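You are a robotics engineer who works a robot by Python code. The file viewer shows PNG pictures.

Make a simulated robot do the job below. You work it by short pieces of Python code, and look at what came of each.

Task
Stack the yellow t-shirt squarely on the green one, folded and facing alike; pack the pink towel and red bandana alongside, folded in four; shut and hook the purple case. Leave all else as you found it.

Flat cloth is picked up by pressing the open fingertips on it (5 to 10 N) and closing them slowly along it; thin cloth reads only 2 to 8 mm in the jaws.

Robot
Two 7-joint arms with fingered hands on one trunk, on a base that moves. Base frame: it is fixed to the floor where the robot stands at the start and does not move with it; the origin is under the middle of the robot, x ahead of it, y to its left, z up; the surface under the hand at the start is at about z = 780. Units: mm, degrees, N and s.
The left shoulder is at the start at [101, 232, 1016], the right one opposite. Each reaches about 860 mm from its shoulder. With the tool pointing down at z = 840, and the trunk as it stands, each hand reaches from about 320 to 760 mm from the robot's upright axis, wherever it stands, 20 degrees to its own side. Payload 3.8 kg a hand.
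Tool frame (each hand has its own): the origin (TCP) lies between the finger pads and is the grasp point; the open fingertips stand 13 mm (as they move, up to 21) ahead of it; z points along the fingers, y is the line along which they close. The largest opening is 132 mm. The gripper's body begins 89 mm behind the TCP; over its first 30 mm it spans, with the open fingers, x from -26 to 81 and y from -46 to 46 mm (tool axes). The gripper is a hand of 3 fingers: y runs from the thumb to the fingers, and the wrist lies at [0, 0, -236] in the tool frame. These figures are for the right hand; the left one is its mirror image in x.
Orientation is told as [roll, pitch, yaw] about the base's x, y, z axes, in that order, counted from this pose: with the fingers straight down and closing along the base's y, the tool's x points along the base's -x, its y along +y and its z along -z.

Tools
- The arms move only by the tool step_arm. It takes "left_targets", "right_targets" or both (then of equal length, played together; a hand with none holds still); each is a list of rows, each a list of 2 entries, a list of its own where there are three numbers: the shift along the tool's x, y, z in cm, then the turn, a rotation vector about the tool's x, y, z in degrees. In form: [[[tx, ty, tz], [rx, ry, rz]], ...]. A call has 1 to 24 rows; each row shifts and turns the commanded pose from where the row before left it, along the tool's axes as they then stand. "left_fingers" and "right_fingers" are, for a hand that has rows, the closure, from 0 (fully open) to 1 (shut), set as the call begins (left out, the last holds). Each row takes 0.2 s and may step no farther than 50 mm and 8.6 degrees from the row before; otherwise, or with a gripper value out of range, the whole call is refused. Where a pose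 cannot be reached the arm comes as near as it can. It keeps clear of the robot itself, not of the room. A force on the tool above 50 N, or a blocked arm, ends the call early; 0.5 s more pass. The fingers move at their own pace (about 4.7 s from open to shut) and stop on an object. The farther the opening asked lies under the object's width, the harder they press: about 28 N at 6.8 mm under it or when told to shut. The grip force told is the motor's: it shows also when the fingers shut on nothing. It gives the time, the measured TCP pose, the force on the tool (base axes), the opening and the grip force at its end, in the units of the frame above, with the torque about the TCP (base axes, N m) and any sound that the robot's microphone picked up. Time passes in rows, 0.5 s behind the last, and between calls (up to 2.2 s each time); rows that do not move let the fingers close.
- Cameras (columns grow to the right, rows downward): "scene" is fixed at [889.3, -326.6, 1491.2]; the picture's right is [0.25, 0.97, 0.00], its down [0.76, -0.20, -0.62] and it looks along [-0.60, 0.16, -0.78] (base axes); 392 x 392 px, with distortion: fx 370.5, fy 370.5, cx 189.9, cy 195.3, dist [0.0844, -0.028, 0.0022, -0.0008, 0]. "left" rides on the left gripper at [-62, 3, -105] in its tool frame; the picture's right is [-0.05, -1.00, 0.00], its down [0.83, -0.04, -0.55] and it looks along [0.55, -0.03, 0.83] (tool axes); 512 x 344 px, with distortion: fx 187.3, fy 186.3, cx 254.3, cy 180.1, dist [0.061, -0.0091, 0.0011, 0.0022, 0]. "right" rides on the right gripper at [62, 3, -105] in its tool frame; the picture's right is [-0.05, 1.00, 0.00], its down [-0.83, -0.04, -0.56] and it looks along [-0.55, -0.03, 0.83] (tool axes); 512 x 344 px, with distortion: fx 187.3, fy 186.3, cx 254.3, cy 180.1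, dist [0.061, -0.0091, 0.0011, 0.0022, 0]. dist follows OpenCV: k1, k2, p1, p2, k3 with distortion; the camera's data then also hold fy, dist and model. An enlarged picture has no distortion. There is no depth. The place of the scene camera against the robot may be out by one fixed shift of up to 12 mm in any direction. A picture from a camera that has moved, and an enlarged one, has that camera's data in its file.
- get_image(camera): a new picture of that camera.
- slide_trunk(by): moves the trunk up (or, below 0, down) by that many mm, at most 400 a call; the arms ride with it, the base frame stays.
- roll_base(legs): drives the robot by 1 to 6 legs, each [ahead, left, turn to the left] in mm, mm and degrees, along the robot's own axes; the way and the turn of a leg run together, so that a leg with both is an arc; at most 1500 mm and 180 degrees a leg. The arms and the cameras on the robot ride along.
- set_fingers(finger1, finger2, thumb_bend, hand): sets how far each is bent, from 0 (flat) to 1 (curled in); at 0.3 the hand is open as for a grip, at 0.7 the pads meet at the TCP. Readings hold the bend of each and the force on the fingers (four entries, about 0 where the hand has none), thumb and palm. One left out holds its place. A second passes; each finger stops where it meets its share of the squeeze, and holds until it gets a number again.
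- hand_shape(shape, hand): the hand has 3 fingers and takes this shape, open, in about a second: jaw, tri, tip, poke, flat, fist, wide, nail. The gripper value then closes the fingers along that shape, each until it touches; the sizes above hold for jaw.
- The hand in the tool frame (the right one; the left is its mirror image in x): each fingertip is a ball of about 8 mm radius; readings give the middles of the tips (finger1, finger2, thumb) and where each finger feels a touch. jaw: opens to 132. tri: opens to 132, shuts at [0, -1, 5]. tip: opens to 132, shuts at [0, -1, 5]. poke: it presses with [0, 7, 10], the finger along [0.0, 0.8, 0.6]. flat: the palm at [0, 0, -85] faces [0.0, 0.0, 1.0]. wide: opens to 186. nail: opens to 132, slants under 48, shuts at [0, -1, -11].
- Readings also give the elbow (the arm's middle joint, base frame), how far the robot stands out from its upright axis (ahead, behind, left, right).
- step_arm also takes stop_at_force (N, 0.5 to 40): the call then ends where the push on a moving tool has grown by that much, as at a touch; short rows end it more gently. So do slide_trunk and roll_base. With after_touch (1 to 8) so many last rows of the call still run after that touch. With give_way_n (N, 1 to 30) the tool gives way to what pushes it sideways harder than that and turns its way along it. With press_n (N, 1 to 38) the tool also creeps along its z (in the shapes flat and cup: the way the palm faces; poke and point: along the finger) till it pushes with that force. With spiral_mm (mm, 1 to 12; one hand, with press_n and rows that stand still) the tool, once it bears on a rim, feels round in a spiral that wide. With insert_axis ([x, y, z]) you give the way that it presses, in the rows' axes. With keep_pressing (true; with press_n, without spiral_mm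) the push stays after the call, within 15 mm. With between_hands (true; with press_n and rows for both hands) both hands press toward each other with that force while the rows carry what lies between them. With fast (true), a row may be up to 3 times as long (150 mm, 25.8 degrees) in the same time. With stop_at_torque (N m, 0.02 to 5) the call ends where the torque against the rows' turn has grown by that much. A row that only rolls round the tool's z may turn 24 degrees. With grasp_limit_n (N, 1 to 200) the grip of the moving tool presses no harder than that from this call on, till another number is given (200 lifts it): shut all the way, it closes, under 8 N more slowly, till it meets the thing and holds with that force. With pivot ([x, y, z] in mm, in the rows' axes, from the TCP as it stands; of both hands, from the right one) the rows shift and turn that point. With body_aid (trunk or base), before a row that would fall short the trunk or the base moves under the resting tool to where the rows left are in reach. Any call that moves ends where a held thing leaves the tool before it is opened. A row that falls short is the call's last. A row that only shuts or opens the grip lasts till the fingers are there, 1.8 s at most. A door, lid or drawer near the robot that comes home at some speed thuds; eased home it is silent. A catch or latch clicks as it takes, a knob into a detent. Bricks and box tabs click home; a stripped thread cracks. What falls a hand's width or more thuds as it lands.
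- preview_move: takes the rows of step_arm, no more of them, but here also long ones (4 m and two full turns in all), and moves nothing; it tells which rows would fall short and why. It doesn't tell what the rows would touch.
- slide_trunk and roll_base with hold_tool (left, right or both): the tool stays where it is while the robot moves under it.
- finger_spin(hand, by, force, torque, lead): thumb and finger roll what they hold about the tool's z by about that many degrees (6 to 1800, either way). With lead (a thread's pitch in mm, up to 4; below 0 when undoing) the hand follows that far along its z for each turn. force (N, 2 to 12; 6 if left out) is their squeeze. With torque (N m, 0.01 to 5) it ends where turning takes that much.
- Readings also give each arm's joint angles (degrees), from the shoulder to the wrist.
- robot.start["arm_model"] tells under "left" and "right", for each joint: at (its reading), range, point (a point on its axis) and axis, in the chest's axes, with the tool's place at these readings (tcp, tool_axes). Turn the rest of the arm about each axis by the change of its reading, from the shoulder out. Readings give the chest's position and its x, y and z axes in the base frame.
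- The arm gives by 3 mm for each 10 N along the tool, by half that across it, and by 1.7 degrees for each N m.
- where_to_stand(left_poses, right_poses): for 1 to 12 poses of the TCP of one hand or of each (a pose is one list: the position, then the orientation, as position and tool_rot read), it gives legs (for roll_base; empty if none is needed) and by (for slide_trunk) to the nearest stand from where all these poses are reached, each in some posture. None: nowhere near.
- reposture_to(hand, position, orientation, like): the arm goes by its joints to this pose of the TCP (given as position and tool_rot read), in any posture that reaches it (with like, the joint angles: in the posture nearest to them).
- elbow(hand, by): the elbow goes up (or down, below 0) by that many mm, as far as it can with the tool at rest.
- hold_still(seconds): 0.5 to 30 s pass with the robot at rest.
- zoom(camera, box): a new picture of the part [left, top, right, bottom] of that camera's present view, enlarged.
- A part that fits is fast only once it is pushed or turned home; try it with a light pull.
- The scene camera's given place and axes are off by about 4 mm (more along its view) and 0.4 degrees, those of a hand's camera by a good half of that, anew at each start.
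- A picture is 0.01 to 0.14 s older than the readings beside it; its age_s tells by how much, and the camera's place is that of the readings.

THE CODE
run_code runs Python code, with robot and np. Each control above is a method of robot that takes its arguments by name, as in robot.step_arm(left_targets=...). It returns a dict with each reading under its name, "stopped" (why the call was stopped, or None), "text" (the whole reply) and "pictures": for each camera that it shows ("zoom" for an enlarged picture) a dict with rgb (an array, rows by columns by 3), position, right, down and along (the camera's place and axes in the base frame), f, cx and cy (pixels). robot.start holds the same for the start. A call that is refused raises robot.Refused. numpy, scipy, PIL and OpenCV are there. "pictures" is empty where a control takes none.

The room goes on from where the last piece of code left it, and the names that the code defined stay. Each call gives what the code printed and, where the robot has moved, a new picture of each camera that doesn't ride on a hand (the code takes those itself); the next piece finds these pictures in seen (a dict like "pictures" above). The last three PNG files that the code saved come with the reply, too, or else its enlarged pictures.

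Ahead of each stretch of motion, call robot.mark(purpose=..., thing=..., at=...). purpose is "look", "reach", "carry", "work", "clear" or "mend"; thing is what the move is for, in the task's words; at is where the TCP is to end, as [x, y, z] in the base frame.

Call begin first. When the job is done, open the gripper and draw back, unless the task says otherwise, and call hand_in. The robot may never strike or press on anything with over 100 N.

Request:
begin()

```text
The code runs in /workdir/runs/start0.
time: 0.0
left_position: [432.8, 73.1, 976.3]
left_tool_rot: [-0.1, 0.0, -0.6]
left_contact_force: [0.0, 0.0, 0.0]
left_ft_torque: [0.0, 0.0, 0.0]
left_gripper_width: 131.9
left_grasp_force: 0.1
left_shape: jaw
left_bend: [0.3, 0.3, 0.3]
left_finger forces: [0.1, 0.0, 0.1, 0.0, 0.1, 0.1]
left_fingertips: [[-12.2, 74.2, 5.4], [12.3, 73.6, 4.9], [0.5, -74.6, 3.9]]
left_joint angles: [144.2, 60.1, -76.2, 106.9, -61.2, 97.4, -9.5]
left_elbow: [362.0, 358.9, 1159.0]
right_position: [343.2, -272.4, 977.9]
right_tool_rot: [-0.1, 0.2, 0.4]
right_contact_force: [0.0, 0.0, 0.0]
right_ft_torque: [0.0, 0.0, 0.0]
right_gripper_width: 131.9
right_grasp_force: 0.1
right_shape: jaw
right_bend: [0.3, 0.3, 0.3]
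right_finger forces: [0.0, 0.1, 0.0, 0.0, 0.0, 0.1]
right_fingertips: [[12.6, 73.8, 5.3], [-11.4, 74.4, 4.2], [0.0, -75.3, 4.4]]
right_joint angles: [150.8, 101.6, -80.9, 130.2, 126.4, -103.6, -25.8]
right_elbow: [199.9, -519.1, 1128.1]
trunk travel left (down, up): [-302.0, 180.0]
robot x, y, heading: [-1.3, 3.3, -0.3]
stands out: [520.0, 290.0, 420.0, 590.0]
chest position: [54.8, -0.1, 1003.4]
chest axes: [[0.8444, 0.0, -0.5358], [0.0, 1.0, 0.0], [0.5358, 0.0, 0.8444]]
at 0 s; pictures: scene
```

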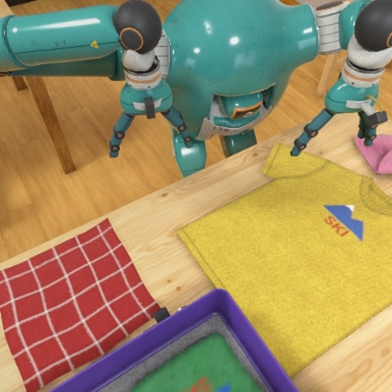

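```python
from PIL import Image
import json
print(robot.start.keys())
print(robot.start['text'])
for k,v in robot.start['pictures']['scene'].items():
    if k!='rgb': print(k,v)
def save(p,name,scale=1):
    im=Image.fromarray(p['rgb'] if isinstance(p,dict) else p)
    if scale!=1: im=im.resize((int(im.width*scale),int(im.height*scale)),Image.LANCZOS)
    im.save(name)
L0=robot.get_image(camera='left')['pictures']['left']
R0=robot.get_image(camera='right')['pictures']['right']
S0=robot.get_image(camera='scene')['pictures']['scene']
save(S0,'s.png',3);save(L0,'l.png',2);save(R0,'r.png',2)
for p in (L0,R0):
    print({k:v for k,v in p.items() if k!='rgb'})
print(robot.start['arm_model'])
```

```text
dict_keys(['stopped', 'text', 'time', 'left_position', 'left_tool_rot', 'left_contact_force', 'left_ft_torque', 'left_gripper_width', 'left_grasp_force', 'left_shape', 'left_bend', 'left_finger forces', 'left_fingertips', 'left_joint angles', 'left_elbow', 'right_position', 'right_tool_rot', 'right_contact_force', 'right_ft_torque', 'right_gripper_width', 'right_grasp_force', 'right_shape', 'right_bend', 'right_finger forces', 'right_fingertips', 'right_joint angles', 'right_elbow', 'trunk travel left (down, up)', 'robot x, y, heading', 'stands out', 'chest position', 'chest axes', 'pictures', 'arm_model'])
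time: 0.0
left_position: [432.8, 73.1, 976.3]
left_tool_rot: [-0.1, 0.0, -0.6]
left_contact_force: [0.0, 0.0, 0.0]
left_ft_torque: [0.0, 0.0, 0.0]
left_gripper_width: 131.9
left_grasp_force: 0.1
left_shape: jaw
left_bend: [0.3, 0.3, 0.3]
left_finger forces: [0.1, 0.0, 0.1, 0.0, 0.1, 0.1]
left_fingertips: [[-12.2, 74.2, 5.4], [12.3, 73.6, 4.9], [0.5, -74.6, 3.9]]
left_joint angles: [144.2, 60.1, -76.2, 106.9, -61.2, 97.4, -9.5]
left_elbow: [362.0, 358.9, 1159.0]
right_position: [343.2, -272.4, 977.9]
right_tool_rot: [-0.1, 0.2, 0.4]
right_contact_force: [0.0, 0.0, 0.0]
right_ft_torque: [0.0, 0.0, 0.0]
right_gripper_width: 131.9
right_grasp_force: 0.1
right_shape: jaw
right_bend: [0.3, 0.3, 0.3]
right_finger forces: [0.0, 0.1, 0.0, 0.0, 0.0, 0.1]
right_fingertips: [[12.6, 73.8, 5.3], [-11.4, 74.4, 4.2], [0.0, -75.3, 4.4]]
right_joint angles: [150.8, 101.6, -80.9, 130.2, 126.4, -103.6, -25.8]
right_elbow: [199.9, -519.1, 1128.1]
trunk travel left (down, up): [-302.0, 180.0]
robot x, y, heading: [-1.3, 3.3, -0.3]
stands out: [520.0, 290.0, 420.0, 590.0]
chest position: [54.8, -0.1, 1003.4]
chest axes: [[0.8444, 0.0, -0.5358], [0.0, 1.0, 0.0], [0.5358, 0.0, 0.8444]]
position [ 889.3 -326.6 1491.2]
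right [0.2499 0.9683 0.    ]
down [ 0.7562 -0.1951 -0.6246]
along [-0.6048  0.1561 -0.781 ]
f 370.5
cx 189.9
cy 195.3
fy 370.5
dist [ 0.0844 -0.028   0.0022 -0.0008  0.    ]
model radial
age_s 0.098
{'position': array([ 494.9,   75.2, 1080.3]), 'right': array([ 0.0406, -0.9992,  0.0014]), 'down': array([-0.8315, -0.033 ,  0.5545]), 'along': array([-0.554 , -0.0237, -0.8322]), 'f': 187.3, 'cx': 254.3, 'cy': 180.1, 'fy': 186.3, 'dist': array([ 0.061 , -0.0091,  0.0011,  0.0022,  0.    ]), 'model': 'radial', 'age_s': 0.044}
{'position': array([ 281.6, -269.7, 1082.1]), 'right': array([ 0.0464,  0.999 , -0.0023]), 'down': array([ 0.8329, -0.0374,  0.5522]), 'along': array([ 0.5515, -0.0275, -0.8337]), 'f': 187.3, 'cx': 254.3, 'cy': 180.1, 'fy': 186.3, 'dist': array([ 0.061 , -0.0091,  0.0011,  0.0022,  0.    ]), 'model': 'radial', 'age_s': 0.04}
{'left': {'at': [144.22, 60.07, -76.17, 106.92, -61.17, 97.45, -9.5], 'range': [[-66.0, 170.0], [-23.0, 147.0], [-147.0, 147.0], [2.0, 144.0], [-164.0, 164.0], [-115.0, 115.0], [-172.0, 172.0]], 'point': [[20.0, 173.9, 0.0], [31.9, 232.0, 35.3], [73.4, 277.9, 109.7], [175.8, 358.9, 296.1], [195.2, 271.5, 340.0], [207.2, 73.3, 379.0], [236.7, 73.2, 332.5]], 'axis': [[0.0, -0.9553, -0.2955], [-0.8112, -0.1728, 0.5586], [-0.4285, -0.4744, -0.769], [0.8828, -0.0386, -0.4681], [-0.0594, 0.9795, -0.1927], [0.8338, 0.1548, 0.5299], [-0.5365, 0.0012, 0.8439]], 'slides': [False, False, False, False, False, False, False], 'tcp': [334.0, 73.0, 179.5], 'tool_axes': [[-0.8439, 0.0104, -0.5365], [0.0094, 1.0, 0.0046], [0.5365, -0.0012, -0.8439]]}, 'right': {'at': [150.79, 101.63, -80.85, 130.16, 126.44, -103.56, -25.83], 'range': [[-66.0, 170.0], [-23.0, 147.0], [-147.0, 147.0], [2.0, 144.0], [-164.0, 164.0], [-115.0, 115.0], [-172.0, 172.0]], 'point':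 [[20.0, -173.9, 0.0], [30.0, -231.6, 36.5], [34.5, -321.2, 72.8], [55.3, -519.2, 183.0], [84.7, -449.5, 247.9], [131.3, -271.8, 332.8], [160.6, -271.9, 286.2]], 'axis': [[0.0, -0.9553, 0.2955], [0.8729, -0.1442, -0.4662], [0.0473, -0.9258, 0.375], [-0.939, 0.0868, 0.3328], [0.2299, 0.8782, 0.4194], [0.7636, -0.4299, 0.4817], [0.5326, -0.0023, -0.8463]], 'slides': [False, False, False, False, False, False, False], 'tcp': [257.2, -272.3, 132.7], 'tool_axes': [[-0.8463, -0.0064, -0.5326], [-0.0042, 1.0, -0.0053], [0.5326, -0.0023, -0.8463]]}}
at 0 s; pictures: s.png, l.png, r.png
```

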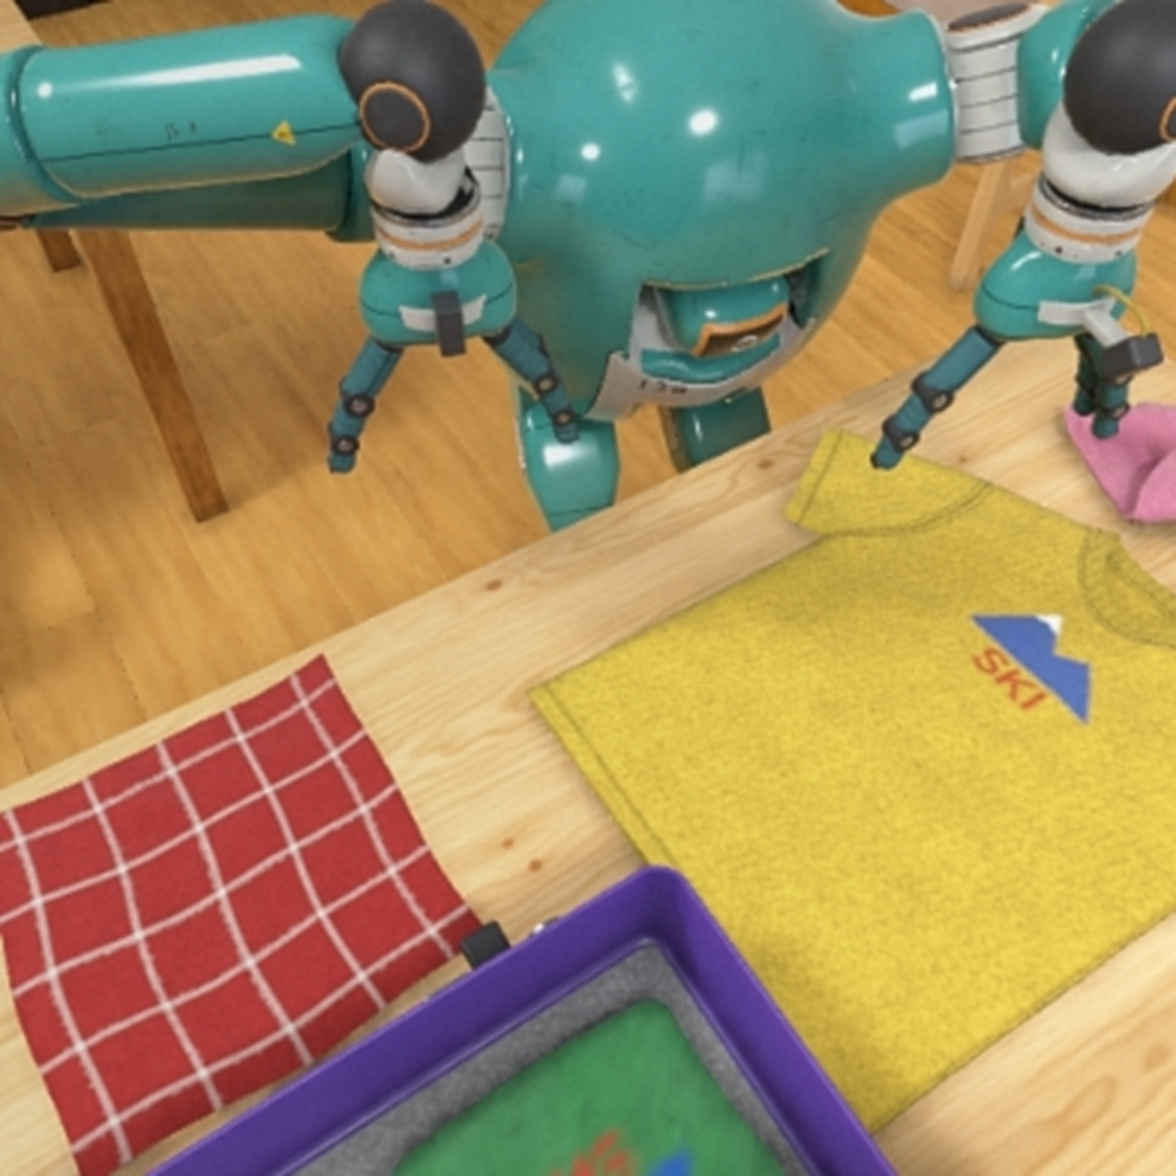

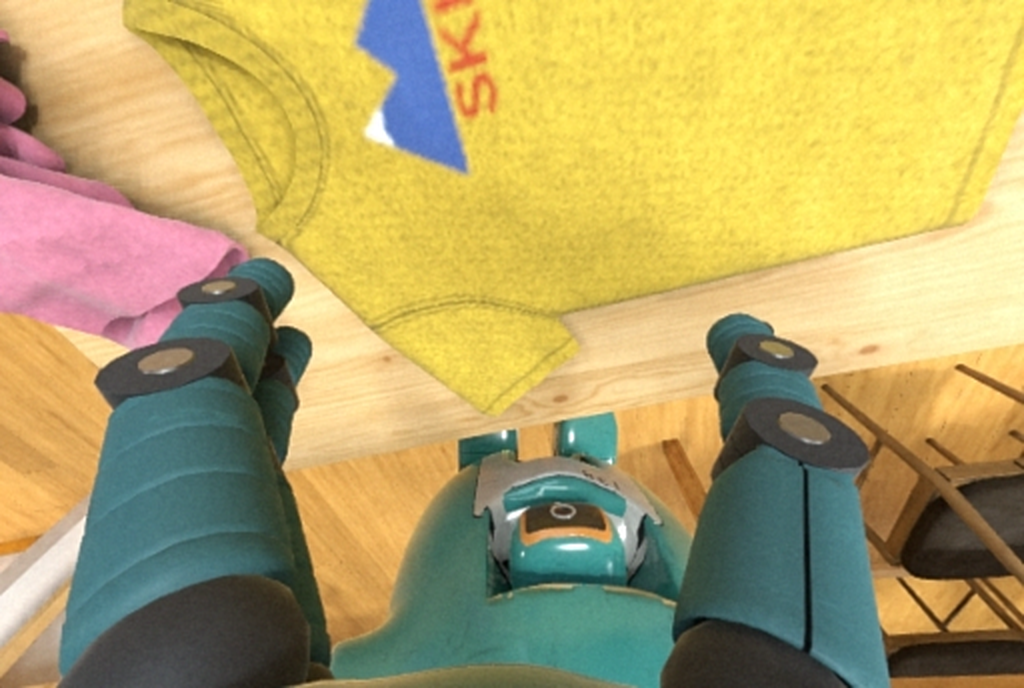

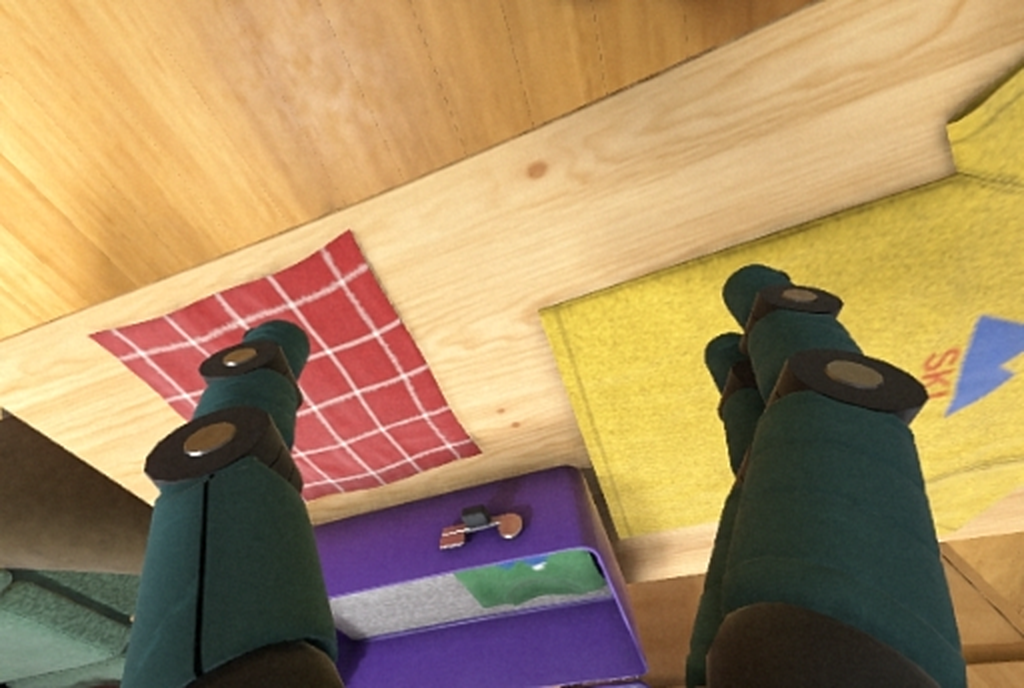

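```python
import cv2
from scipy.spatial.transform import Rotation as Rot
from PIL import ImageDraw
def cam(p):
    R=np.array([p['right'],p['down'],p['along']],float)
    return R,np.array(p['position'],float)
def proj(p,P):
    P=np.asarray(P,float); R,c=cam(p)
    X=(P-c)@R.T
    z=X[...,2]
    zz=np.where(np.abs(z)<1e-6,1e-6,z)
    x=X[...,0]/zz;y=X[...,1]/zz
    d=p.get('dist',None)
    if d is not None and len(d):
        k1,k2,p1,p2,k3=d
        r2=x*x+y*y
        f=1+k1*r2+k2*r2*r2+k3*r2**3
        x,y=x*f+2*p1*x*y+p2*(r2+2*x*x), y*f+p1*(r2+2*y*y)+2*p2*x*y
        bad=(z<=1)|(r2>3.5)
    else: bad=z<=1
    u=p['f']*x+p['cx']; v=p.get('fy',p['f'])*y+p['cy']
    u=np.where(bad,-1e4,u);v=np.where(bad,-1e4,v)
    return np.stack([u,v],-1)
def ray(p,u,v):
    R,c=cam(p)
    K=np.array([[p['f'],0,p['cx']],[0,p.get('fy',p['f']),p['cy']],[0,0,1]],float)
    d=p.get('dist',None)
    if d is None: d=np.zeros(5)
    xy=cv2.undistortPointsIter(np.array([[[u,v]]],float),K,np.array(d,float),None,None,(cv2.TERM_CRITERIA_COUNT|cv2.TERM_CRITERIA_EPS,100,1e-9))[0,0]
    r=np.array([xy[0],xy[1],1])@R
    return c,r/np.linalg.norm(r)
def unp(p,u,v,z=780):
    c,r=ray(p,u,v); t=(z-c[2])/r[2]; return c+t*r
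def tri(obs):
    A=np.zeros((3,3));b=np.zeros(3);rs=[]
    for p,u,v in obs:
        c,r=ray(p,u,v);M=np.eye(3)-np.outer(r,r);A+=M;b+=M@c;rs.append((c,r))
    X=np.linalg.solve(A,b)
    return X,[float(np.linalg.norm(np.cross(X-c,r))) for c,r in rs]
def ortho(p,xr,yr,z=780,s=1.0,grid=50):
    # picture: up = +x, left = +y
    xs=np.arange(xr[1],xr[0],-1/s);ys=np.arange(yr[1],yr[0],-1/s)
    X,Y=np.meshgrid(xs,ys,indexing='ij')
    uv=proj(p,np.stack([X,Y,np.full_like(X,z)],-1)).astype(np.float32)
    im=cv2.remap(p['rgb'],uv[...,0],uv[...,1],cv2.INTER_CUBIC)
    im=Image.fromarray(im)
    if grid:
        d=ImageDraw.Draw(im,'RGBA')
        for x in range(int(np.ceil(xr[0]/grid))*grid,int(xr[1])+1,grid):
            r=(xr[1]-x)*s; d.line([(0,r),(im.width,r)],fill=(0,0,0,70)); d.text((2,r),str(x),fill=(0,0,255,255))
        for y in range(int(np.ceil(yr[0]/grid))*grid,int(yr[1])+1,grid):
            c=(yr[1]-y)*s; d.line([(c,0),(c,im.height)],fill=(0,0,0,70)); d.text((c+2,2),str(y),fill=(0,0,255,255))
    return im
ortho(S0,(100,950),(-750,650),s=0.9).save('s.png')
ortho(L0,(100,950),(-750,650),s=0.9).save('l.png')
ortho(R0,(100,950),(-750,650),s=0.9).save('r.png')
```

```text
at 0 s; pictures: s.png, l.png, r.png
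```

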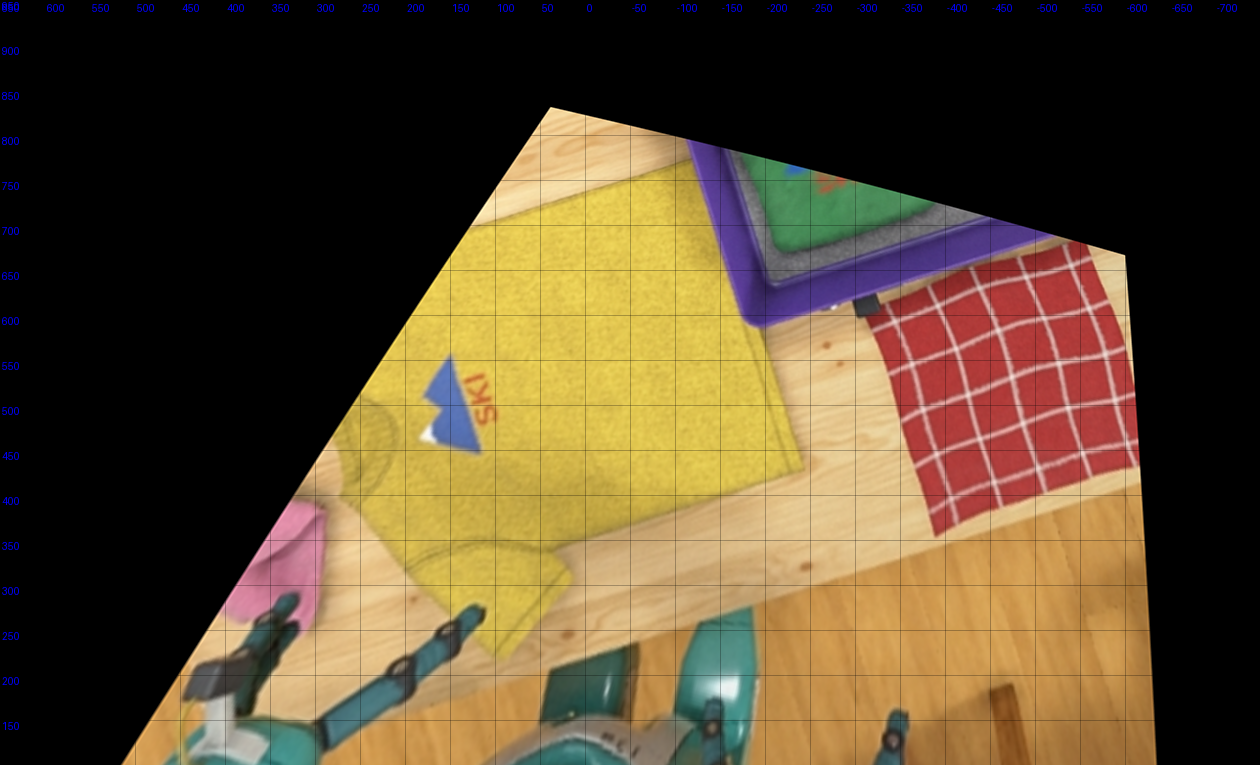

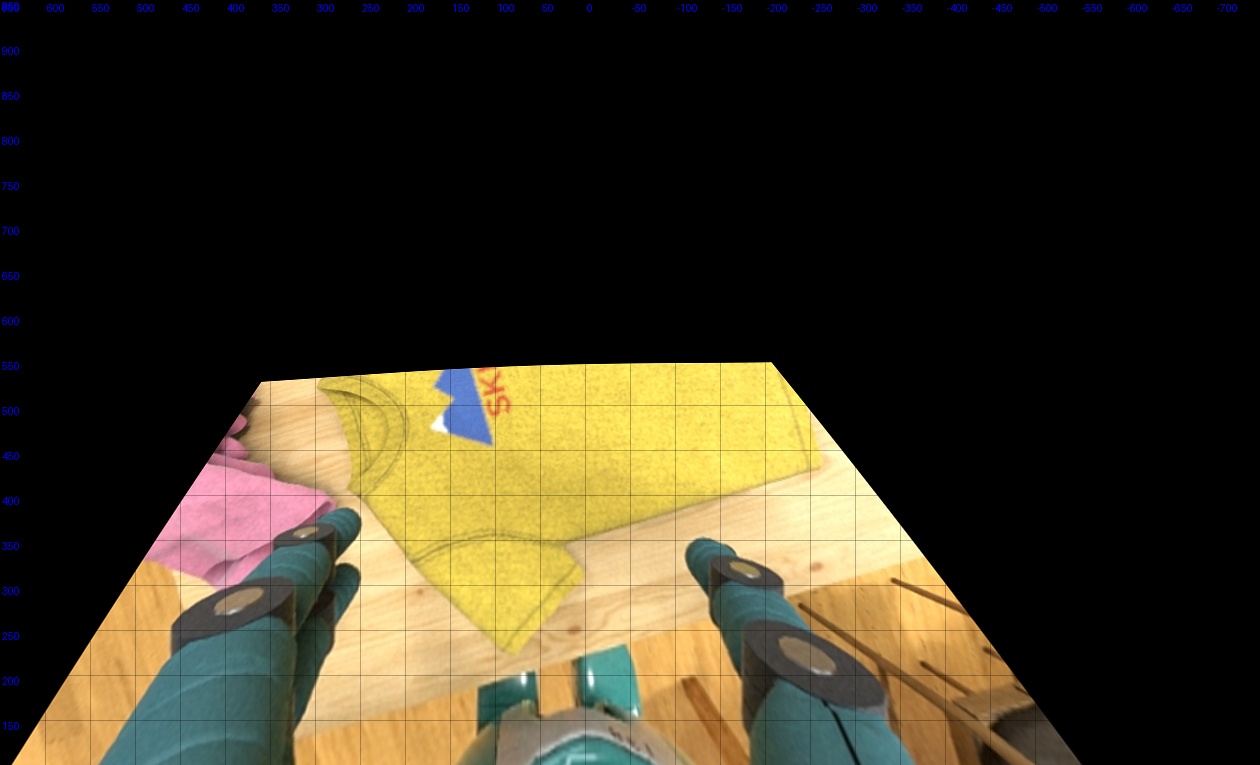

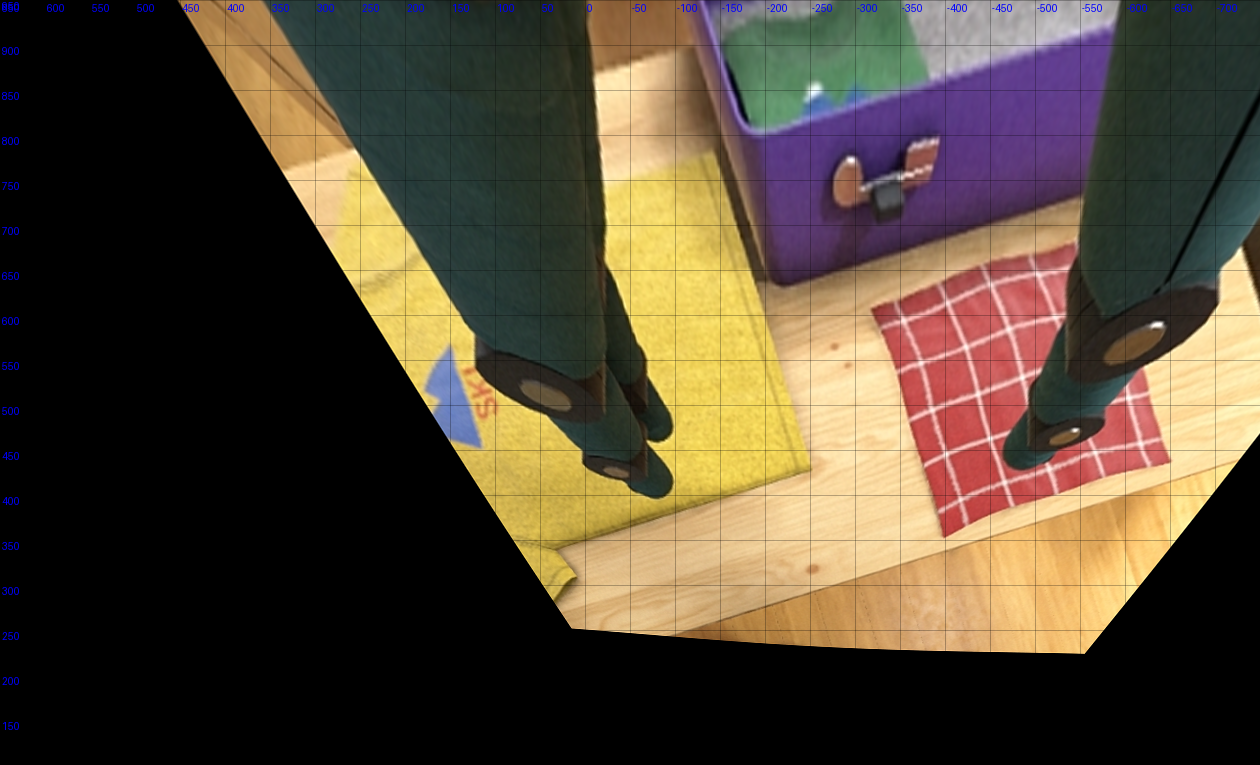

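```python
z1=robot.zoom(camera='right',box=[150,220,340,344])['pictures']['zoom']
z2=robot.zoom(camera='scene',box=[60,270,260,392])['pictures']['zoom']
z3=robot.zoom(camera='right',box=[210,240,280,290])['pictures']['zoom']
print(z1['rgb'].shape,{k:v for k,v in z1.items() if k!='rgb'})
save(z1,'a.png',2);save(z2,'b.png',2);save(z3,'c.png',2)
```

```text
(346, 512, 3) {'position': array([ 281.6, -269.7, 1082.1]), 'right': array([ 0.0464,  0.999 , -0.0023]), 'down': array([ 0.8329, -0.0374,  0.5522]), 'along': array([ 0.5515, -0.0275, -0.8337]), 'f': 513.5, 'cx': 281.2, 'cy': -98.0, 'age_s': 0.04}
at 0 s; pictures: a.png, b.png, c.png
```

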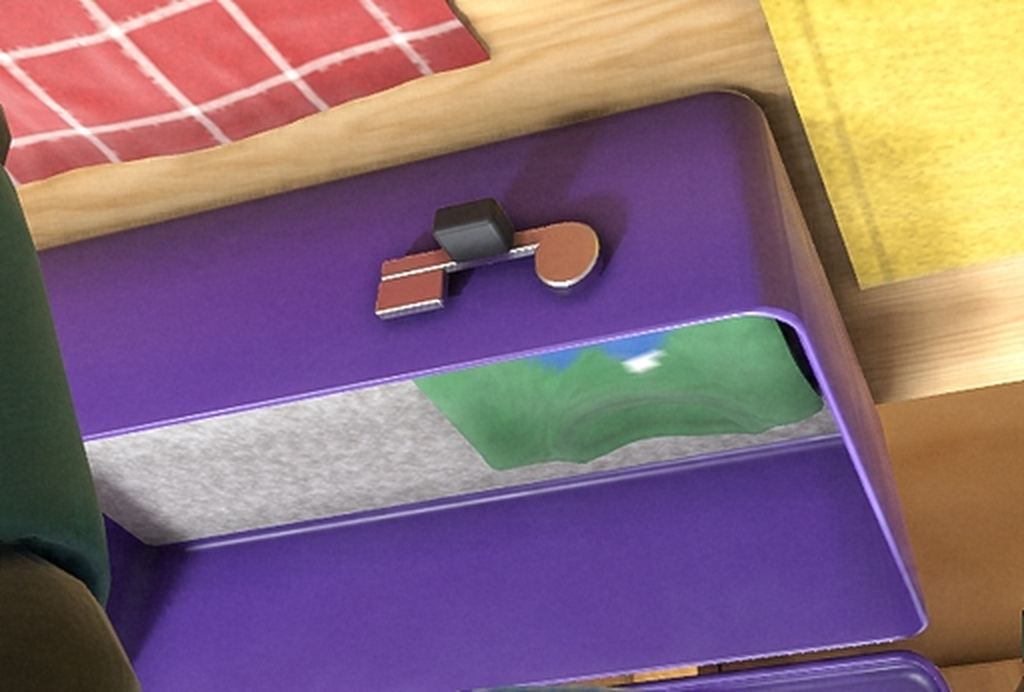

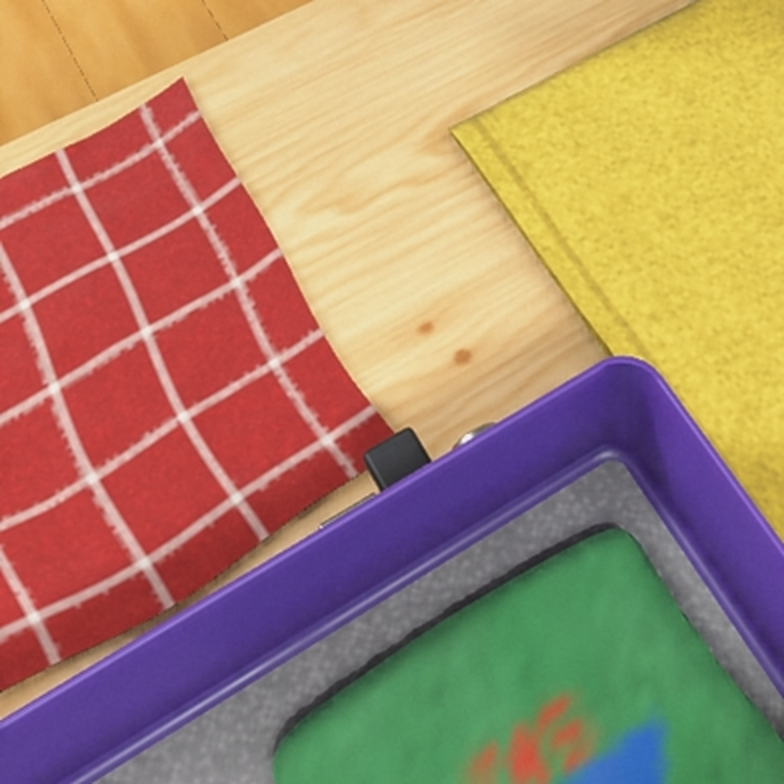

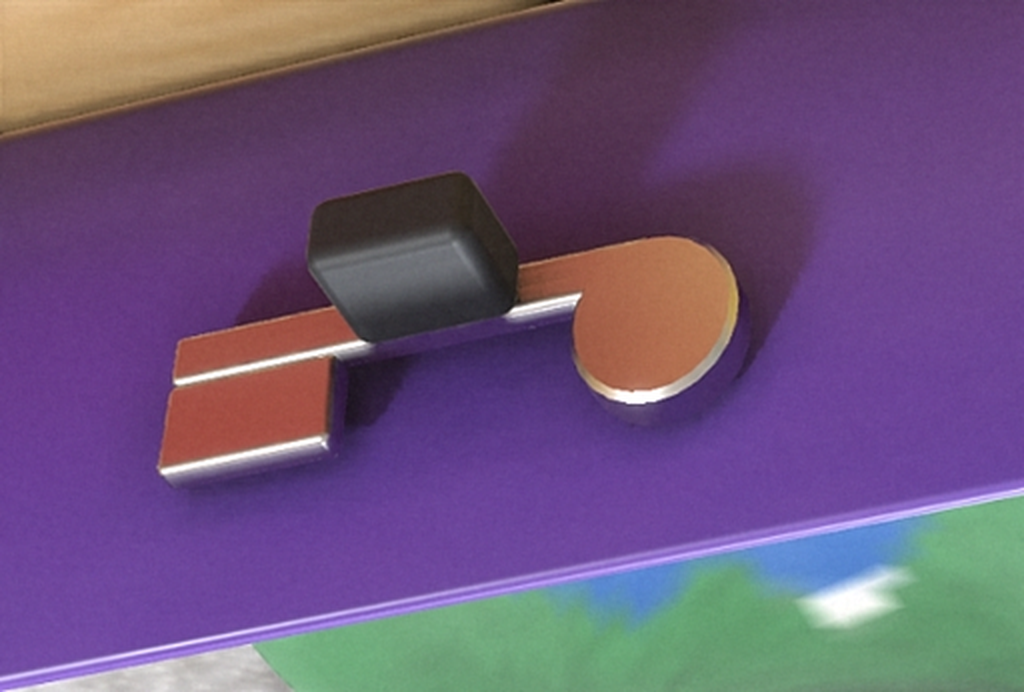

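```python
z1=robot.zoom(camera='left',box=[0,0,200,180])['pictures']['zoom']
z2=robot.zoom(camera='scene',box=[250,120,392,262])['pictures']['zoom']
z3=robot.zoom(camera='right',box=[420,10,512,130])['pictures']['zoom']
save(z1,'a.png',2);save(z2,'b.png',2);save(z3,'c.png',2)
```

```text
at 0 s; pictures: a.png, b.png, c.png
```

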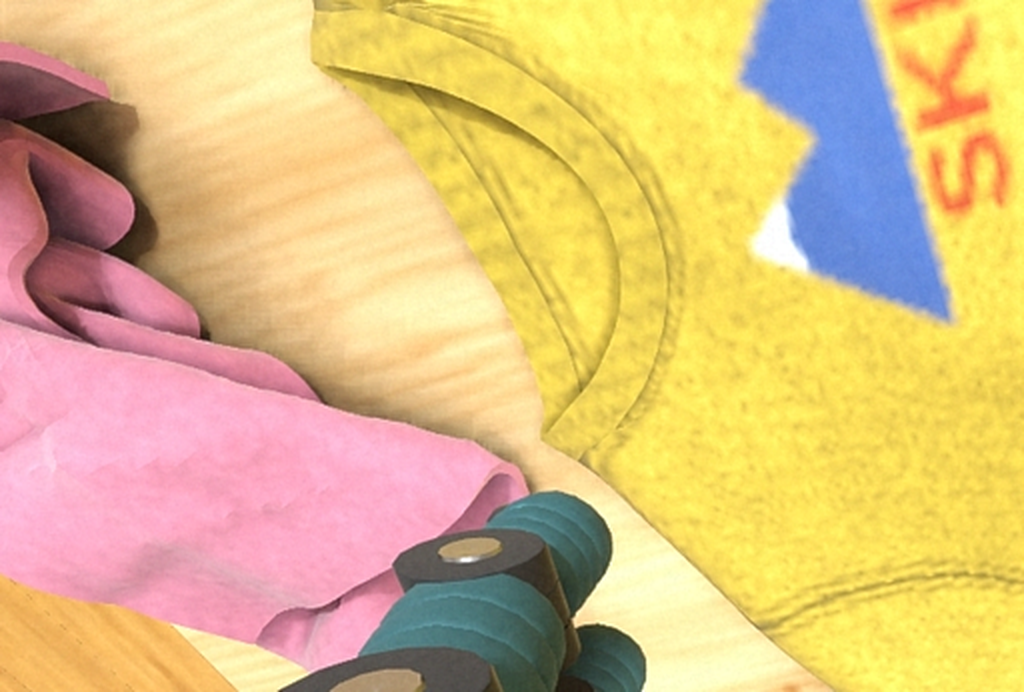

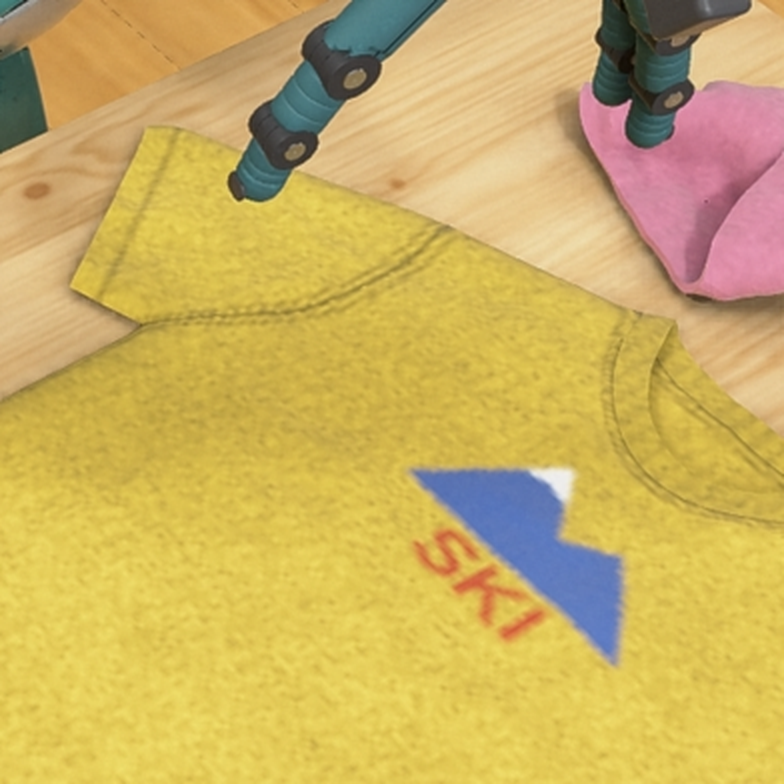

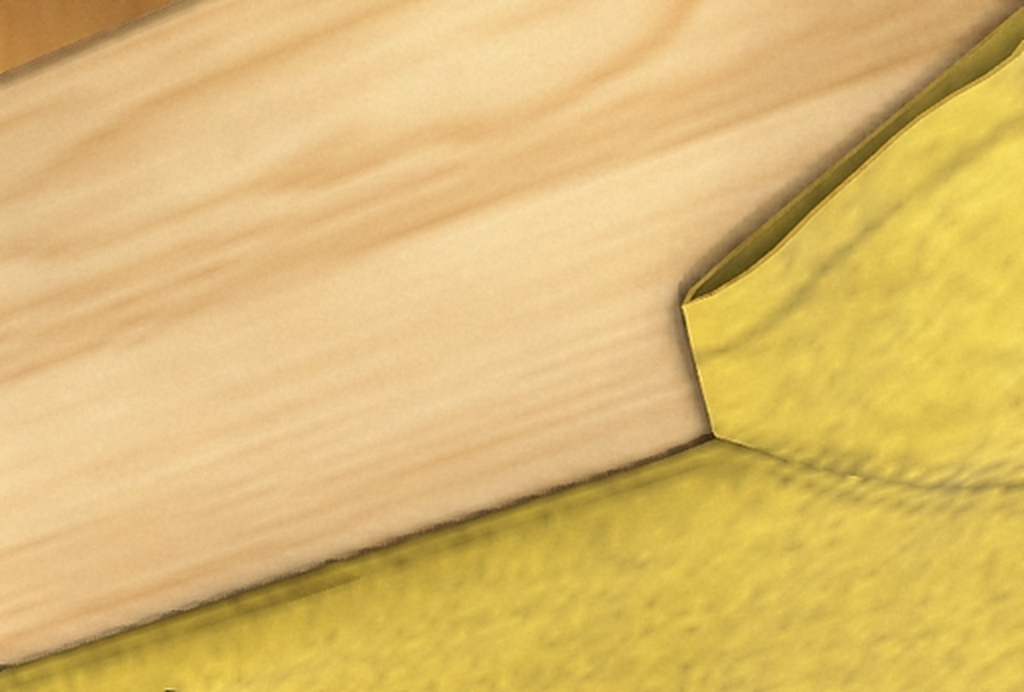

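```python
# table edge from right cam & left cam
a=unp(R0,0/2,340/2);b=unp(R0,815/2,0/2); print(a,b,np.degrees(np.arctan2(a[0]-b[0],b[1]-a[1])))
a=unp(S0,0/3,785/3);b=unp(S0,930/3,365/3); print(a,b,np.degrees(np.arctan2(a[0]-b[0],b[1]-a[1])))
TH=17.0
c,s=np.cos(np.radians(TH)),np.sin(np.radians(TH))
RT=np.array([[c,-s,0],[s,c,0],[0,0,1]])  # table->base
def T2B(p): return np.asarray(p,float)@RT.T
def B2T(p): return np.asarray(p,float)@RT
def orthoT(p,ur,vr,z=780,s=1.0,grid=50):
    us=np.arange(ur[1],ur[0],-1/s);vs=np.arange(vr[1],vr[0],-1/s)
    U,V=np.meshgrid(us,vs,indexing='ij')
    uv=proj(p,T2B(np.stack([U,V,np.full_like(U,z)],-1))).astype(np.float32)
    im=Image.fromarray(cv2.remap(p['rgb'],uv[...,0],uv[...,1],cv2.INTER_CUBIC))
    if grid:
        d=ImageDraw.Draw(im,'RGBA')
        for x in range(int(np.ceil(ur[0]/grid))*grid,int(ur[1])+1,grid):
            r=(ur[1]-x)*s; d.line([(0,r),(im.width,r)],fill=(0,0,0,60)); d.text((2,r),str(x),fill=(0,90,255,255))
        for y in range(int(np.ceil(vr[0]/grid))*grid,int(vr[1])+1,grid):
            c=(vr[1]-y)*s; d.line([(c,0),(c,im.height)],fill=(0,0,0,60)); d.text((c+2,2),str(y),fill=(0,90,255,255))
    return im
orthoT(S0,(150,850),(-850,450),s=1).save('s.png')
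orthoT(S0,(-1400,600),(-1400,1400),z=0,s=0.45,grid=200).save('a.png')
orthoT(L0,(-1400,600),(-1400,1400),z=0,s=0.45,grid=200).save('b.png')
```

```text
[ 439.31560355 -725.5784087   780.        ] [243.70105701 -96.01421969 780.        ] 17.260762690762974
[ 411.42777325 -616.54470959  780.        ] [161.13728225 219.7626258  780.        ] 16.661417127439464
at 0 s; pictures: s.png, a.png, b.png
```

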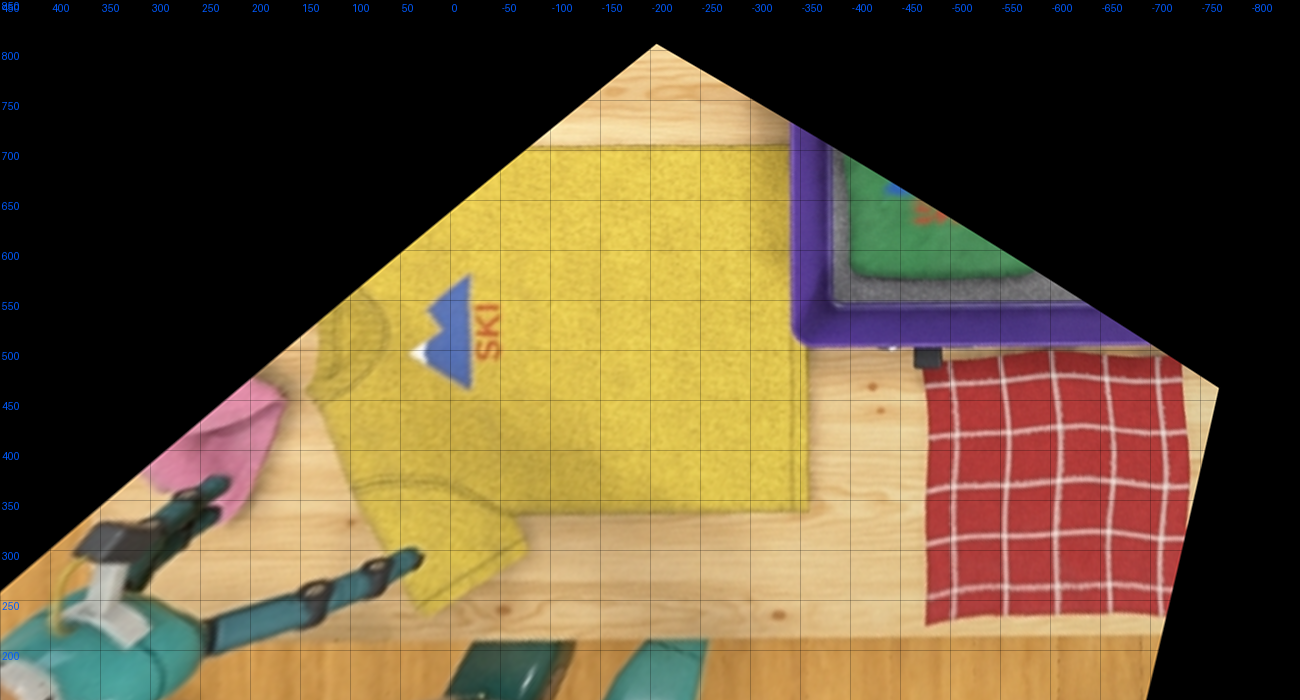

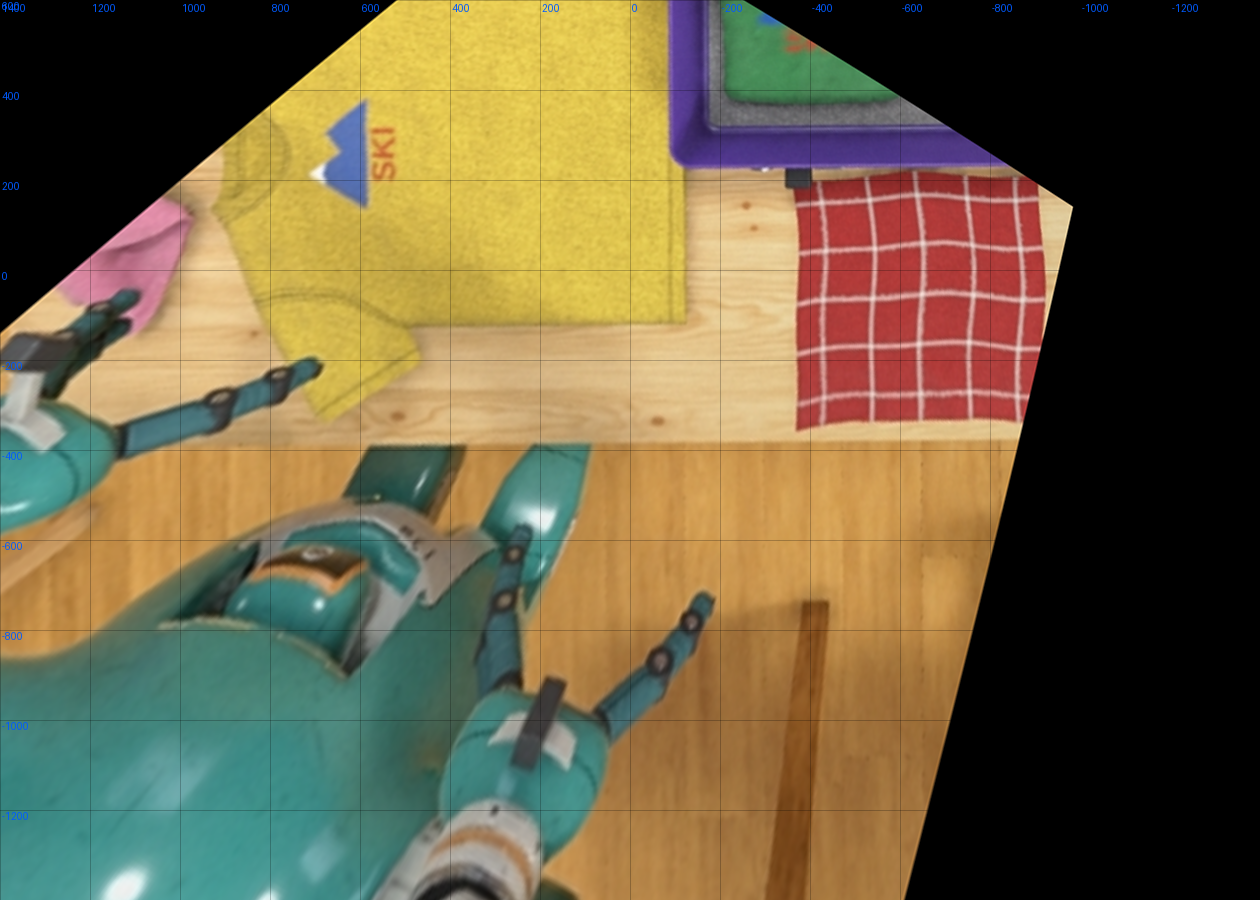

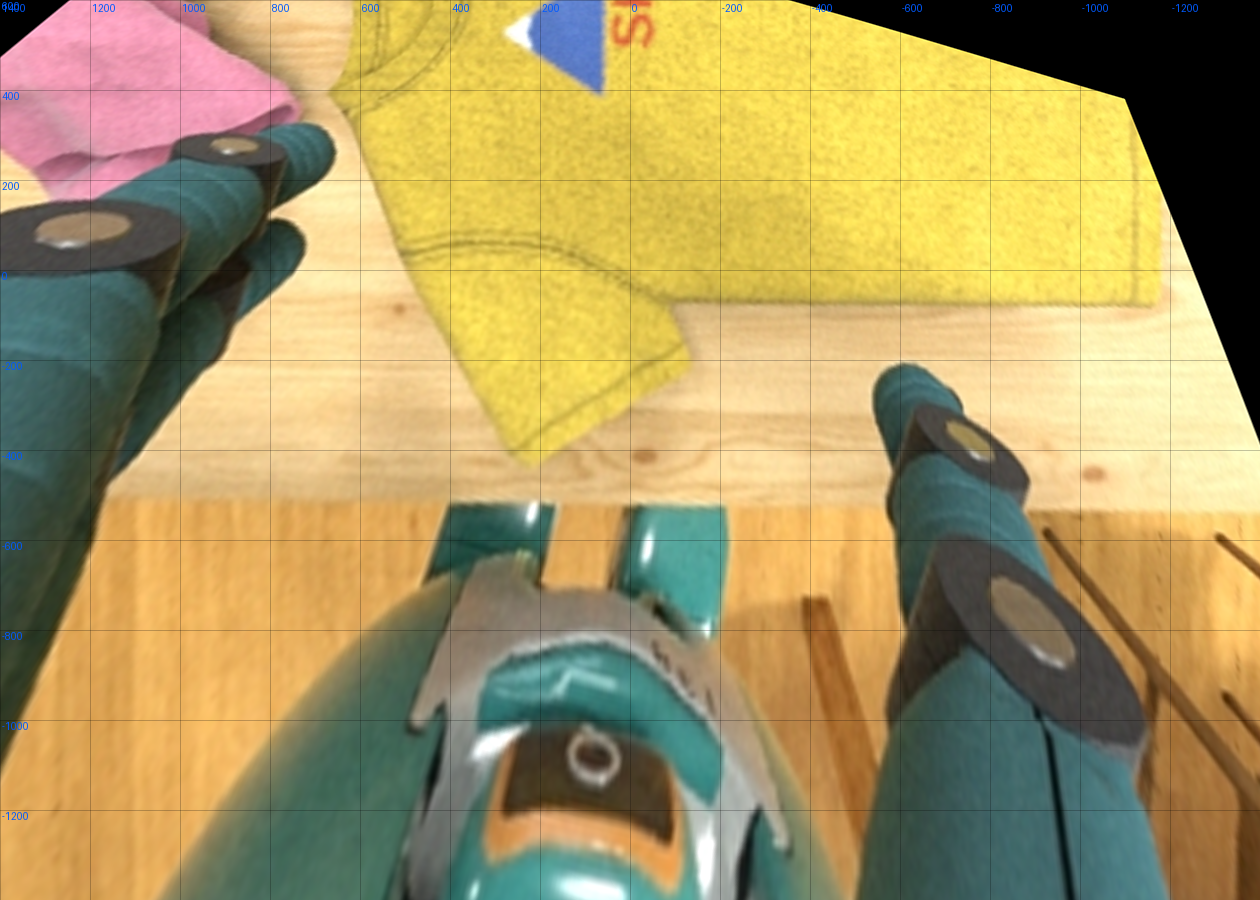

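```python
import os,shutil,time
print(os.cpu_count(),shutil.which('gcc'),shutil.which('cc'))
X,e=tri([(S0,748/3,343/3),(L0,563/2,510/2)]);print('ring',B2T(X),e)
# case rim near-left corner, hook
zb=robot.zoom(camera='scene',box=[60,270,260,392])['pictures']['zoom']
za=robot.zoom(camera='right',box=[150,220,340,344])['pictures']['zoom']
X,e=tri([(zb,630/2,357/2),(za,785/2,312/2)]);print('rim corner',B2T(X),e)
X,e=tri([(zb,411/2,429/2),(za,498/2,221/2)]);print('knob',B2T(X),e)
print('bottom',B2T(unp(za,735/2,90/2)),B2T(unp(za,40/2,248/2)))
for z in (860,870,880):
    print(z,'rim front',B2T(unp(za,765/2,308/2,z)),B2T(unp(za,85/2,438/2,z)),'back left',B2T(unp(za,925/2,632/2,z)))
    print(z,'scene',B2T(unp(zb,610/2,356/2,z)),B2T(unp(zb,0,718/2,z)),B2T(unp(zb,783/2,545/2,z)))
AM=robot.start['arm_model']
def fk_chest(side,q):
    m=AM[side];R=np.eye(3);t=np.zeros(3);pts=[]
    for i in range(7):
        a=np.array(m['axis'][i]);p=np.array(m['point'][i])
        pts.append(R@p+t)
        Ri=Rot.from_rotvec(a/np.linalg.norm(a)*np.radians(q[i]-m['at'][i])).as_matrix()
        t=t+R@(p-Ri@p);R=R@Ri
    return R@np.array(m['tcp'])+t,R@np.array(m['tool_axes']).T,np.array(pts)
for sd in ('left','right'):
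    P=np.array(AM[sd]['point']);print(sd,np.linalg.norm(np.diff(P,axis=0),axis=1),np.linalg.norm(P[3]-P[1]),np.linalg.norm(P[5]-P[3]))
ST=robot.start
r=robot.where_to_stand(left_poses=[list(T2B([727,62,795]))+[0,0,107]],right_poses=[list(T2B([697,-345,795]))+[0,0,107]])
print(r['text'])
```

```text
2 None None
ring [183.73949478 -42.55725103 868.80950389] [1.8362533474692675, 1.8362533474693128]
rim corner [ 544.35794018 -382.02427713  880.41369465] [2.133985013316111, 2.1339850133160705]
knob [ 508.41160563 -476.6191114   845.98383919] [3.3818716605970347, 3.3818716605970236]
bottom [ 543.32762847 -387.77886175  780.        ] [ 540.38897996 -740.81043379  780.        ]
860 rim front [ 573.48639767 -394.99131152  860.        ] [ 573.41591143 -700.55464703  860.        ] back left [ 915.83010867 -385.9981747   860.        ]
860 scene [ 532.49344243 -380.97297984  860.        ] [ 533.41954881 -671.05055366  860.        ] [ 641.39516228 -366.30840749  860.        ]
870 rim front [ 556.2399489  -392.52647375  870.        ] [ 556.17263628 -684.33189231  870.        ] back left [ 883.16971524 -383.93825079  870.        ]
870 scene [ 536.01783689 -384.00470212  870.        ] [ 536.92927112 -669.48662363  870.        ] [ 643.19424432 -369.57245823  870.        ]
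880 rim front [ 538.99350013 -390.06163599  880.        ] [ 538.92936114 -668.10913759  880.        ] back left [ 850.50932181 -381.87832688  880.        ]
880 scene [ 539.54223135 -387.0364244   880.        ] [ 540.43899342 -667.9226936   880.        ] [ 644.99332636 -372.83650897  880.        ]
left [ 69.0167371   96.76993335 227.57794269  99.71123307 202.35671474
  55.06823041] 323.77069045854046 299.0413516555862
right [ 69.00391293  96.77861334 227.55368597  99.6717613  202.37801264
  55.04598078] 323.75314670285445 299.03645262743476
legs: [[225.0, -75.0, 0.0], [0.0, 0.0, 15.0]]
by: 100.0
at 0 s; pictures: scene, 011_zoom.png, 012_zoom.png
```

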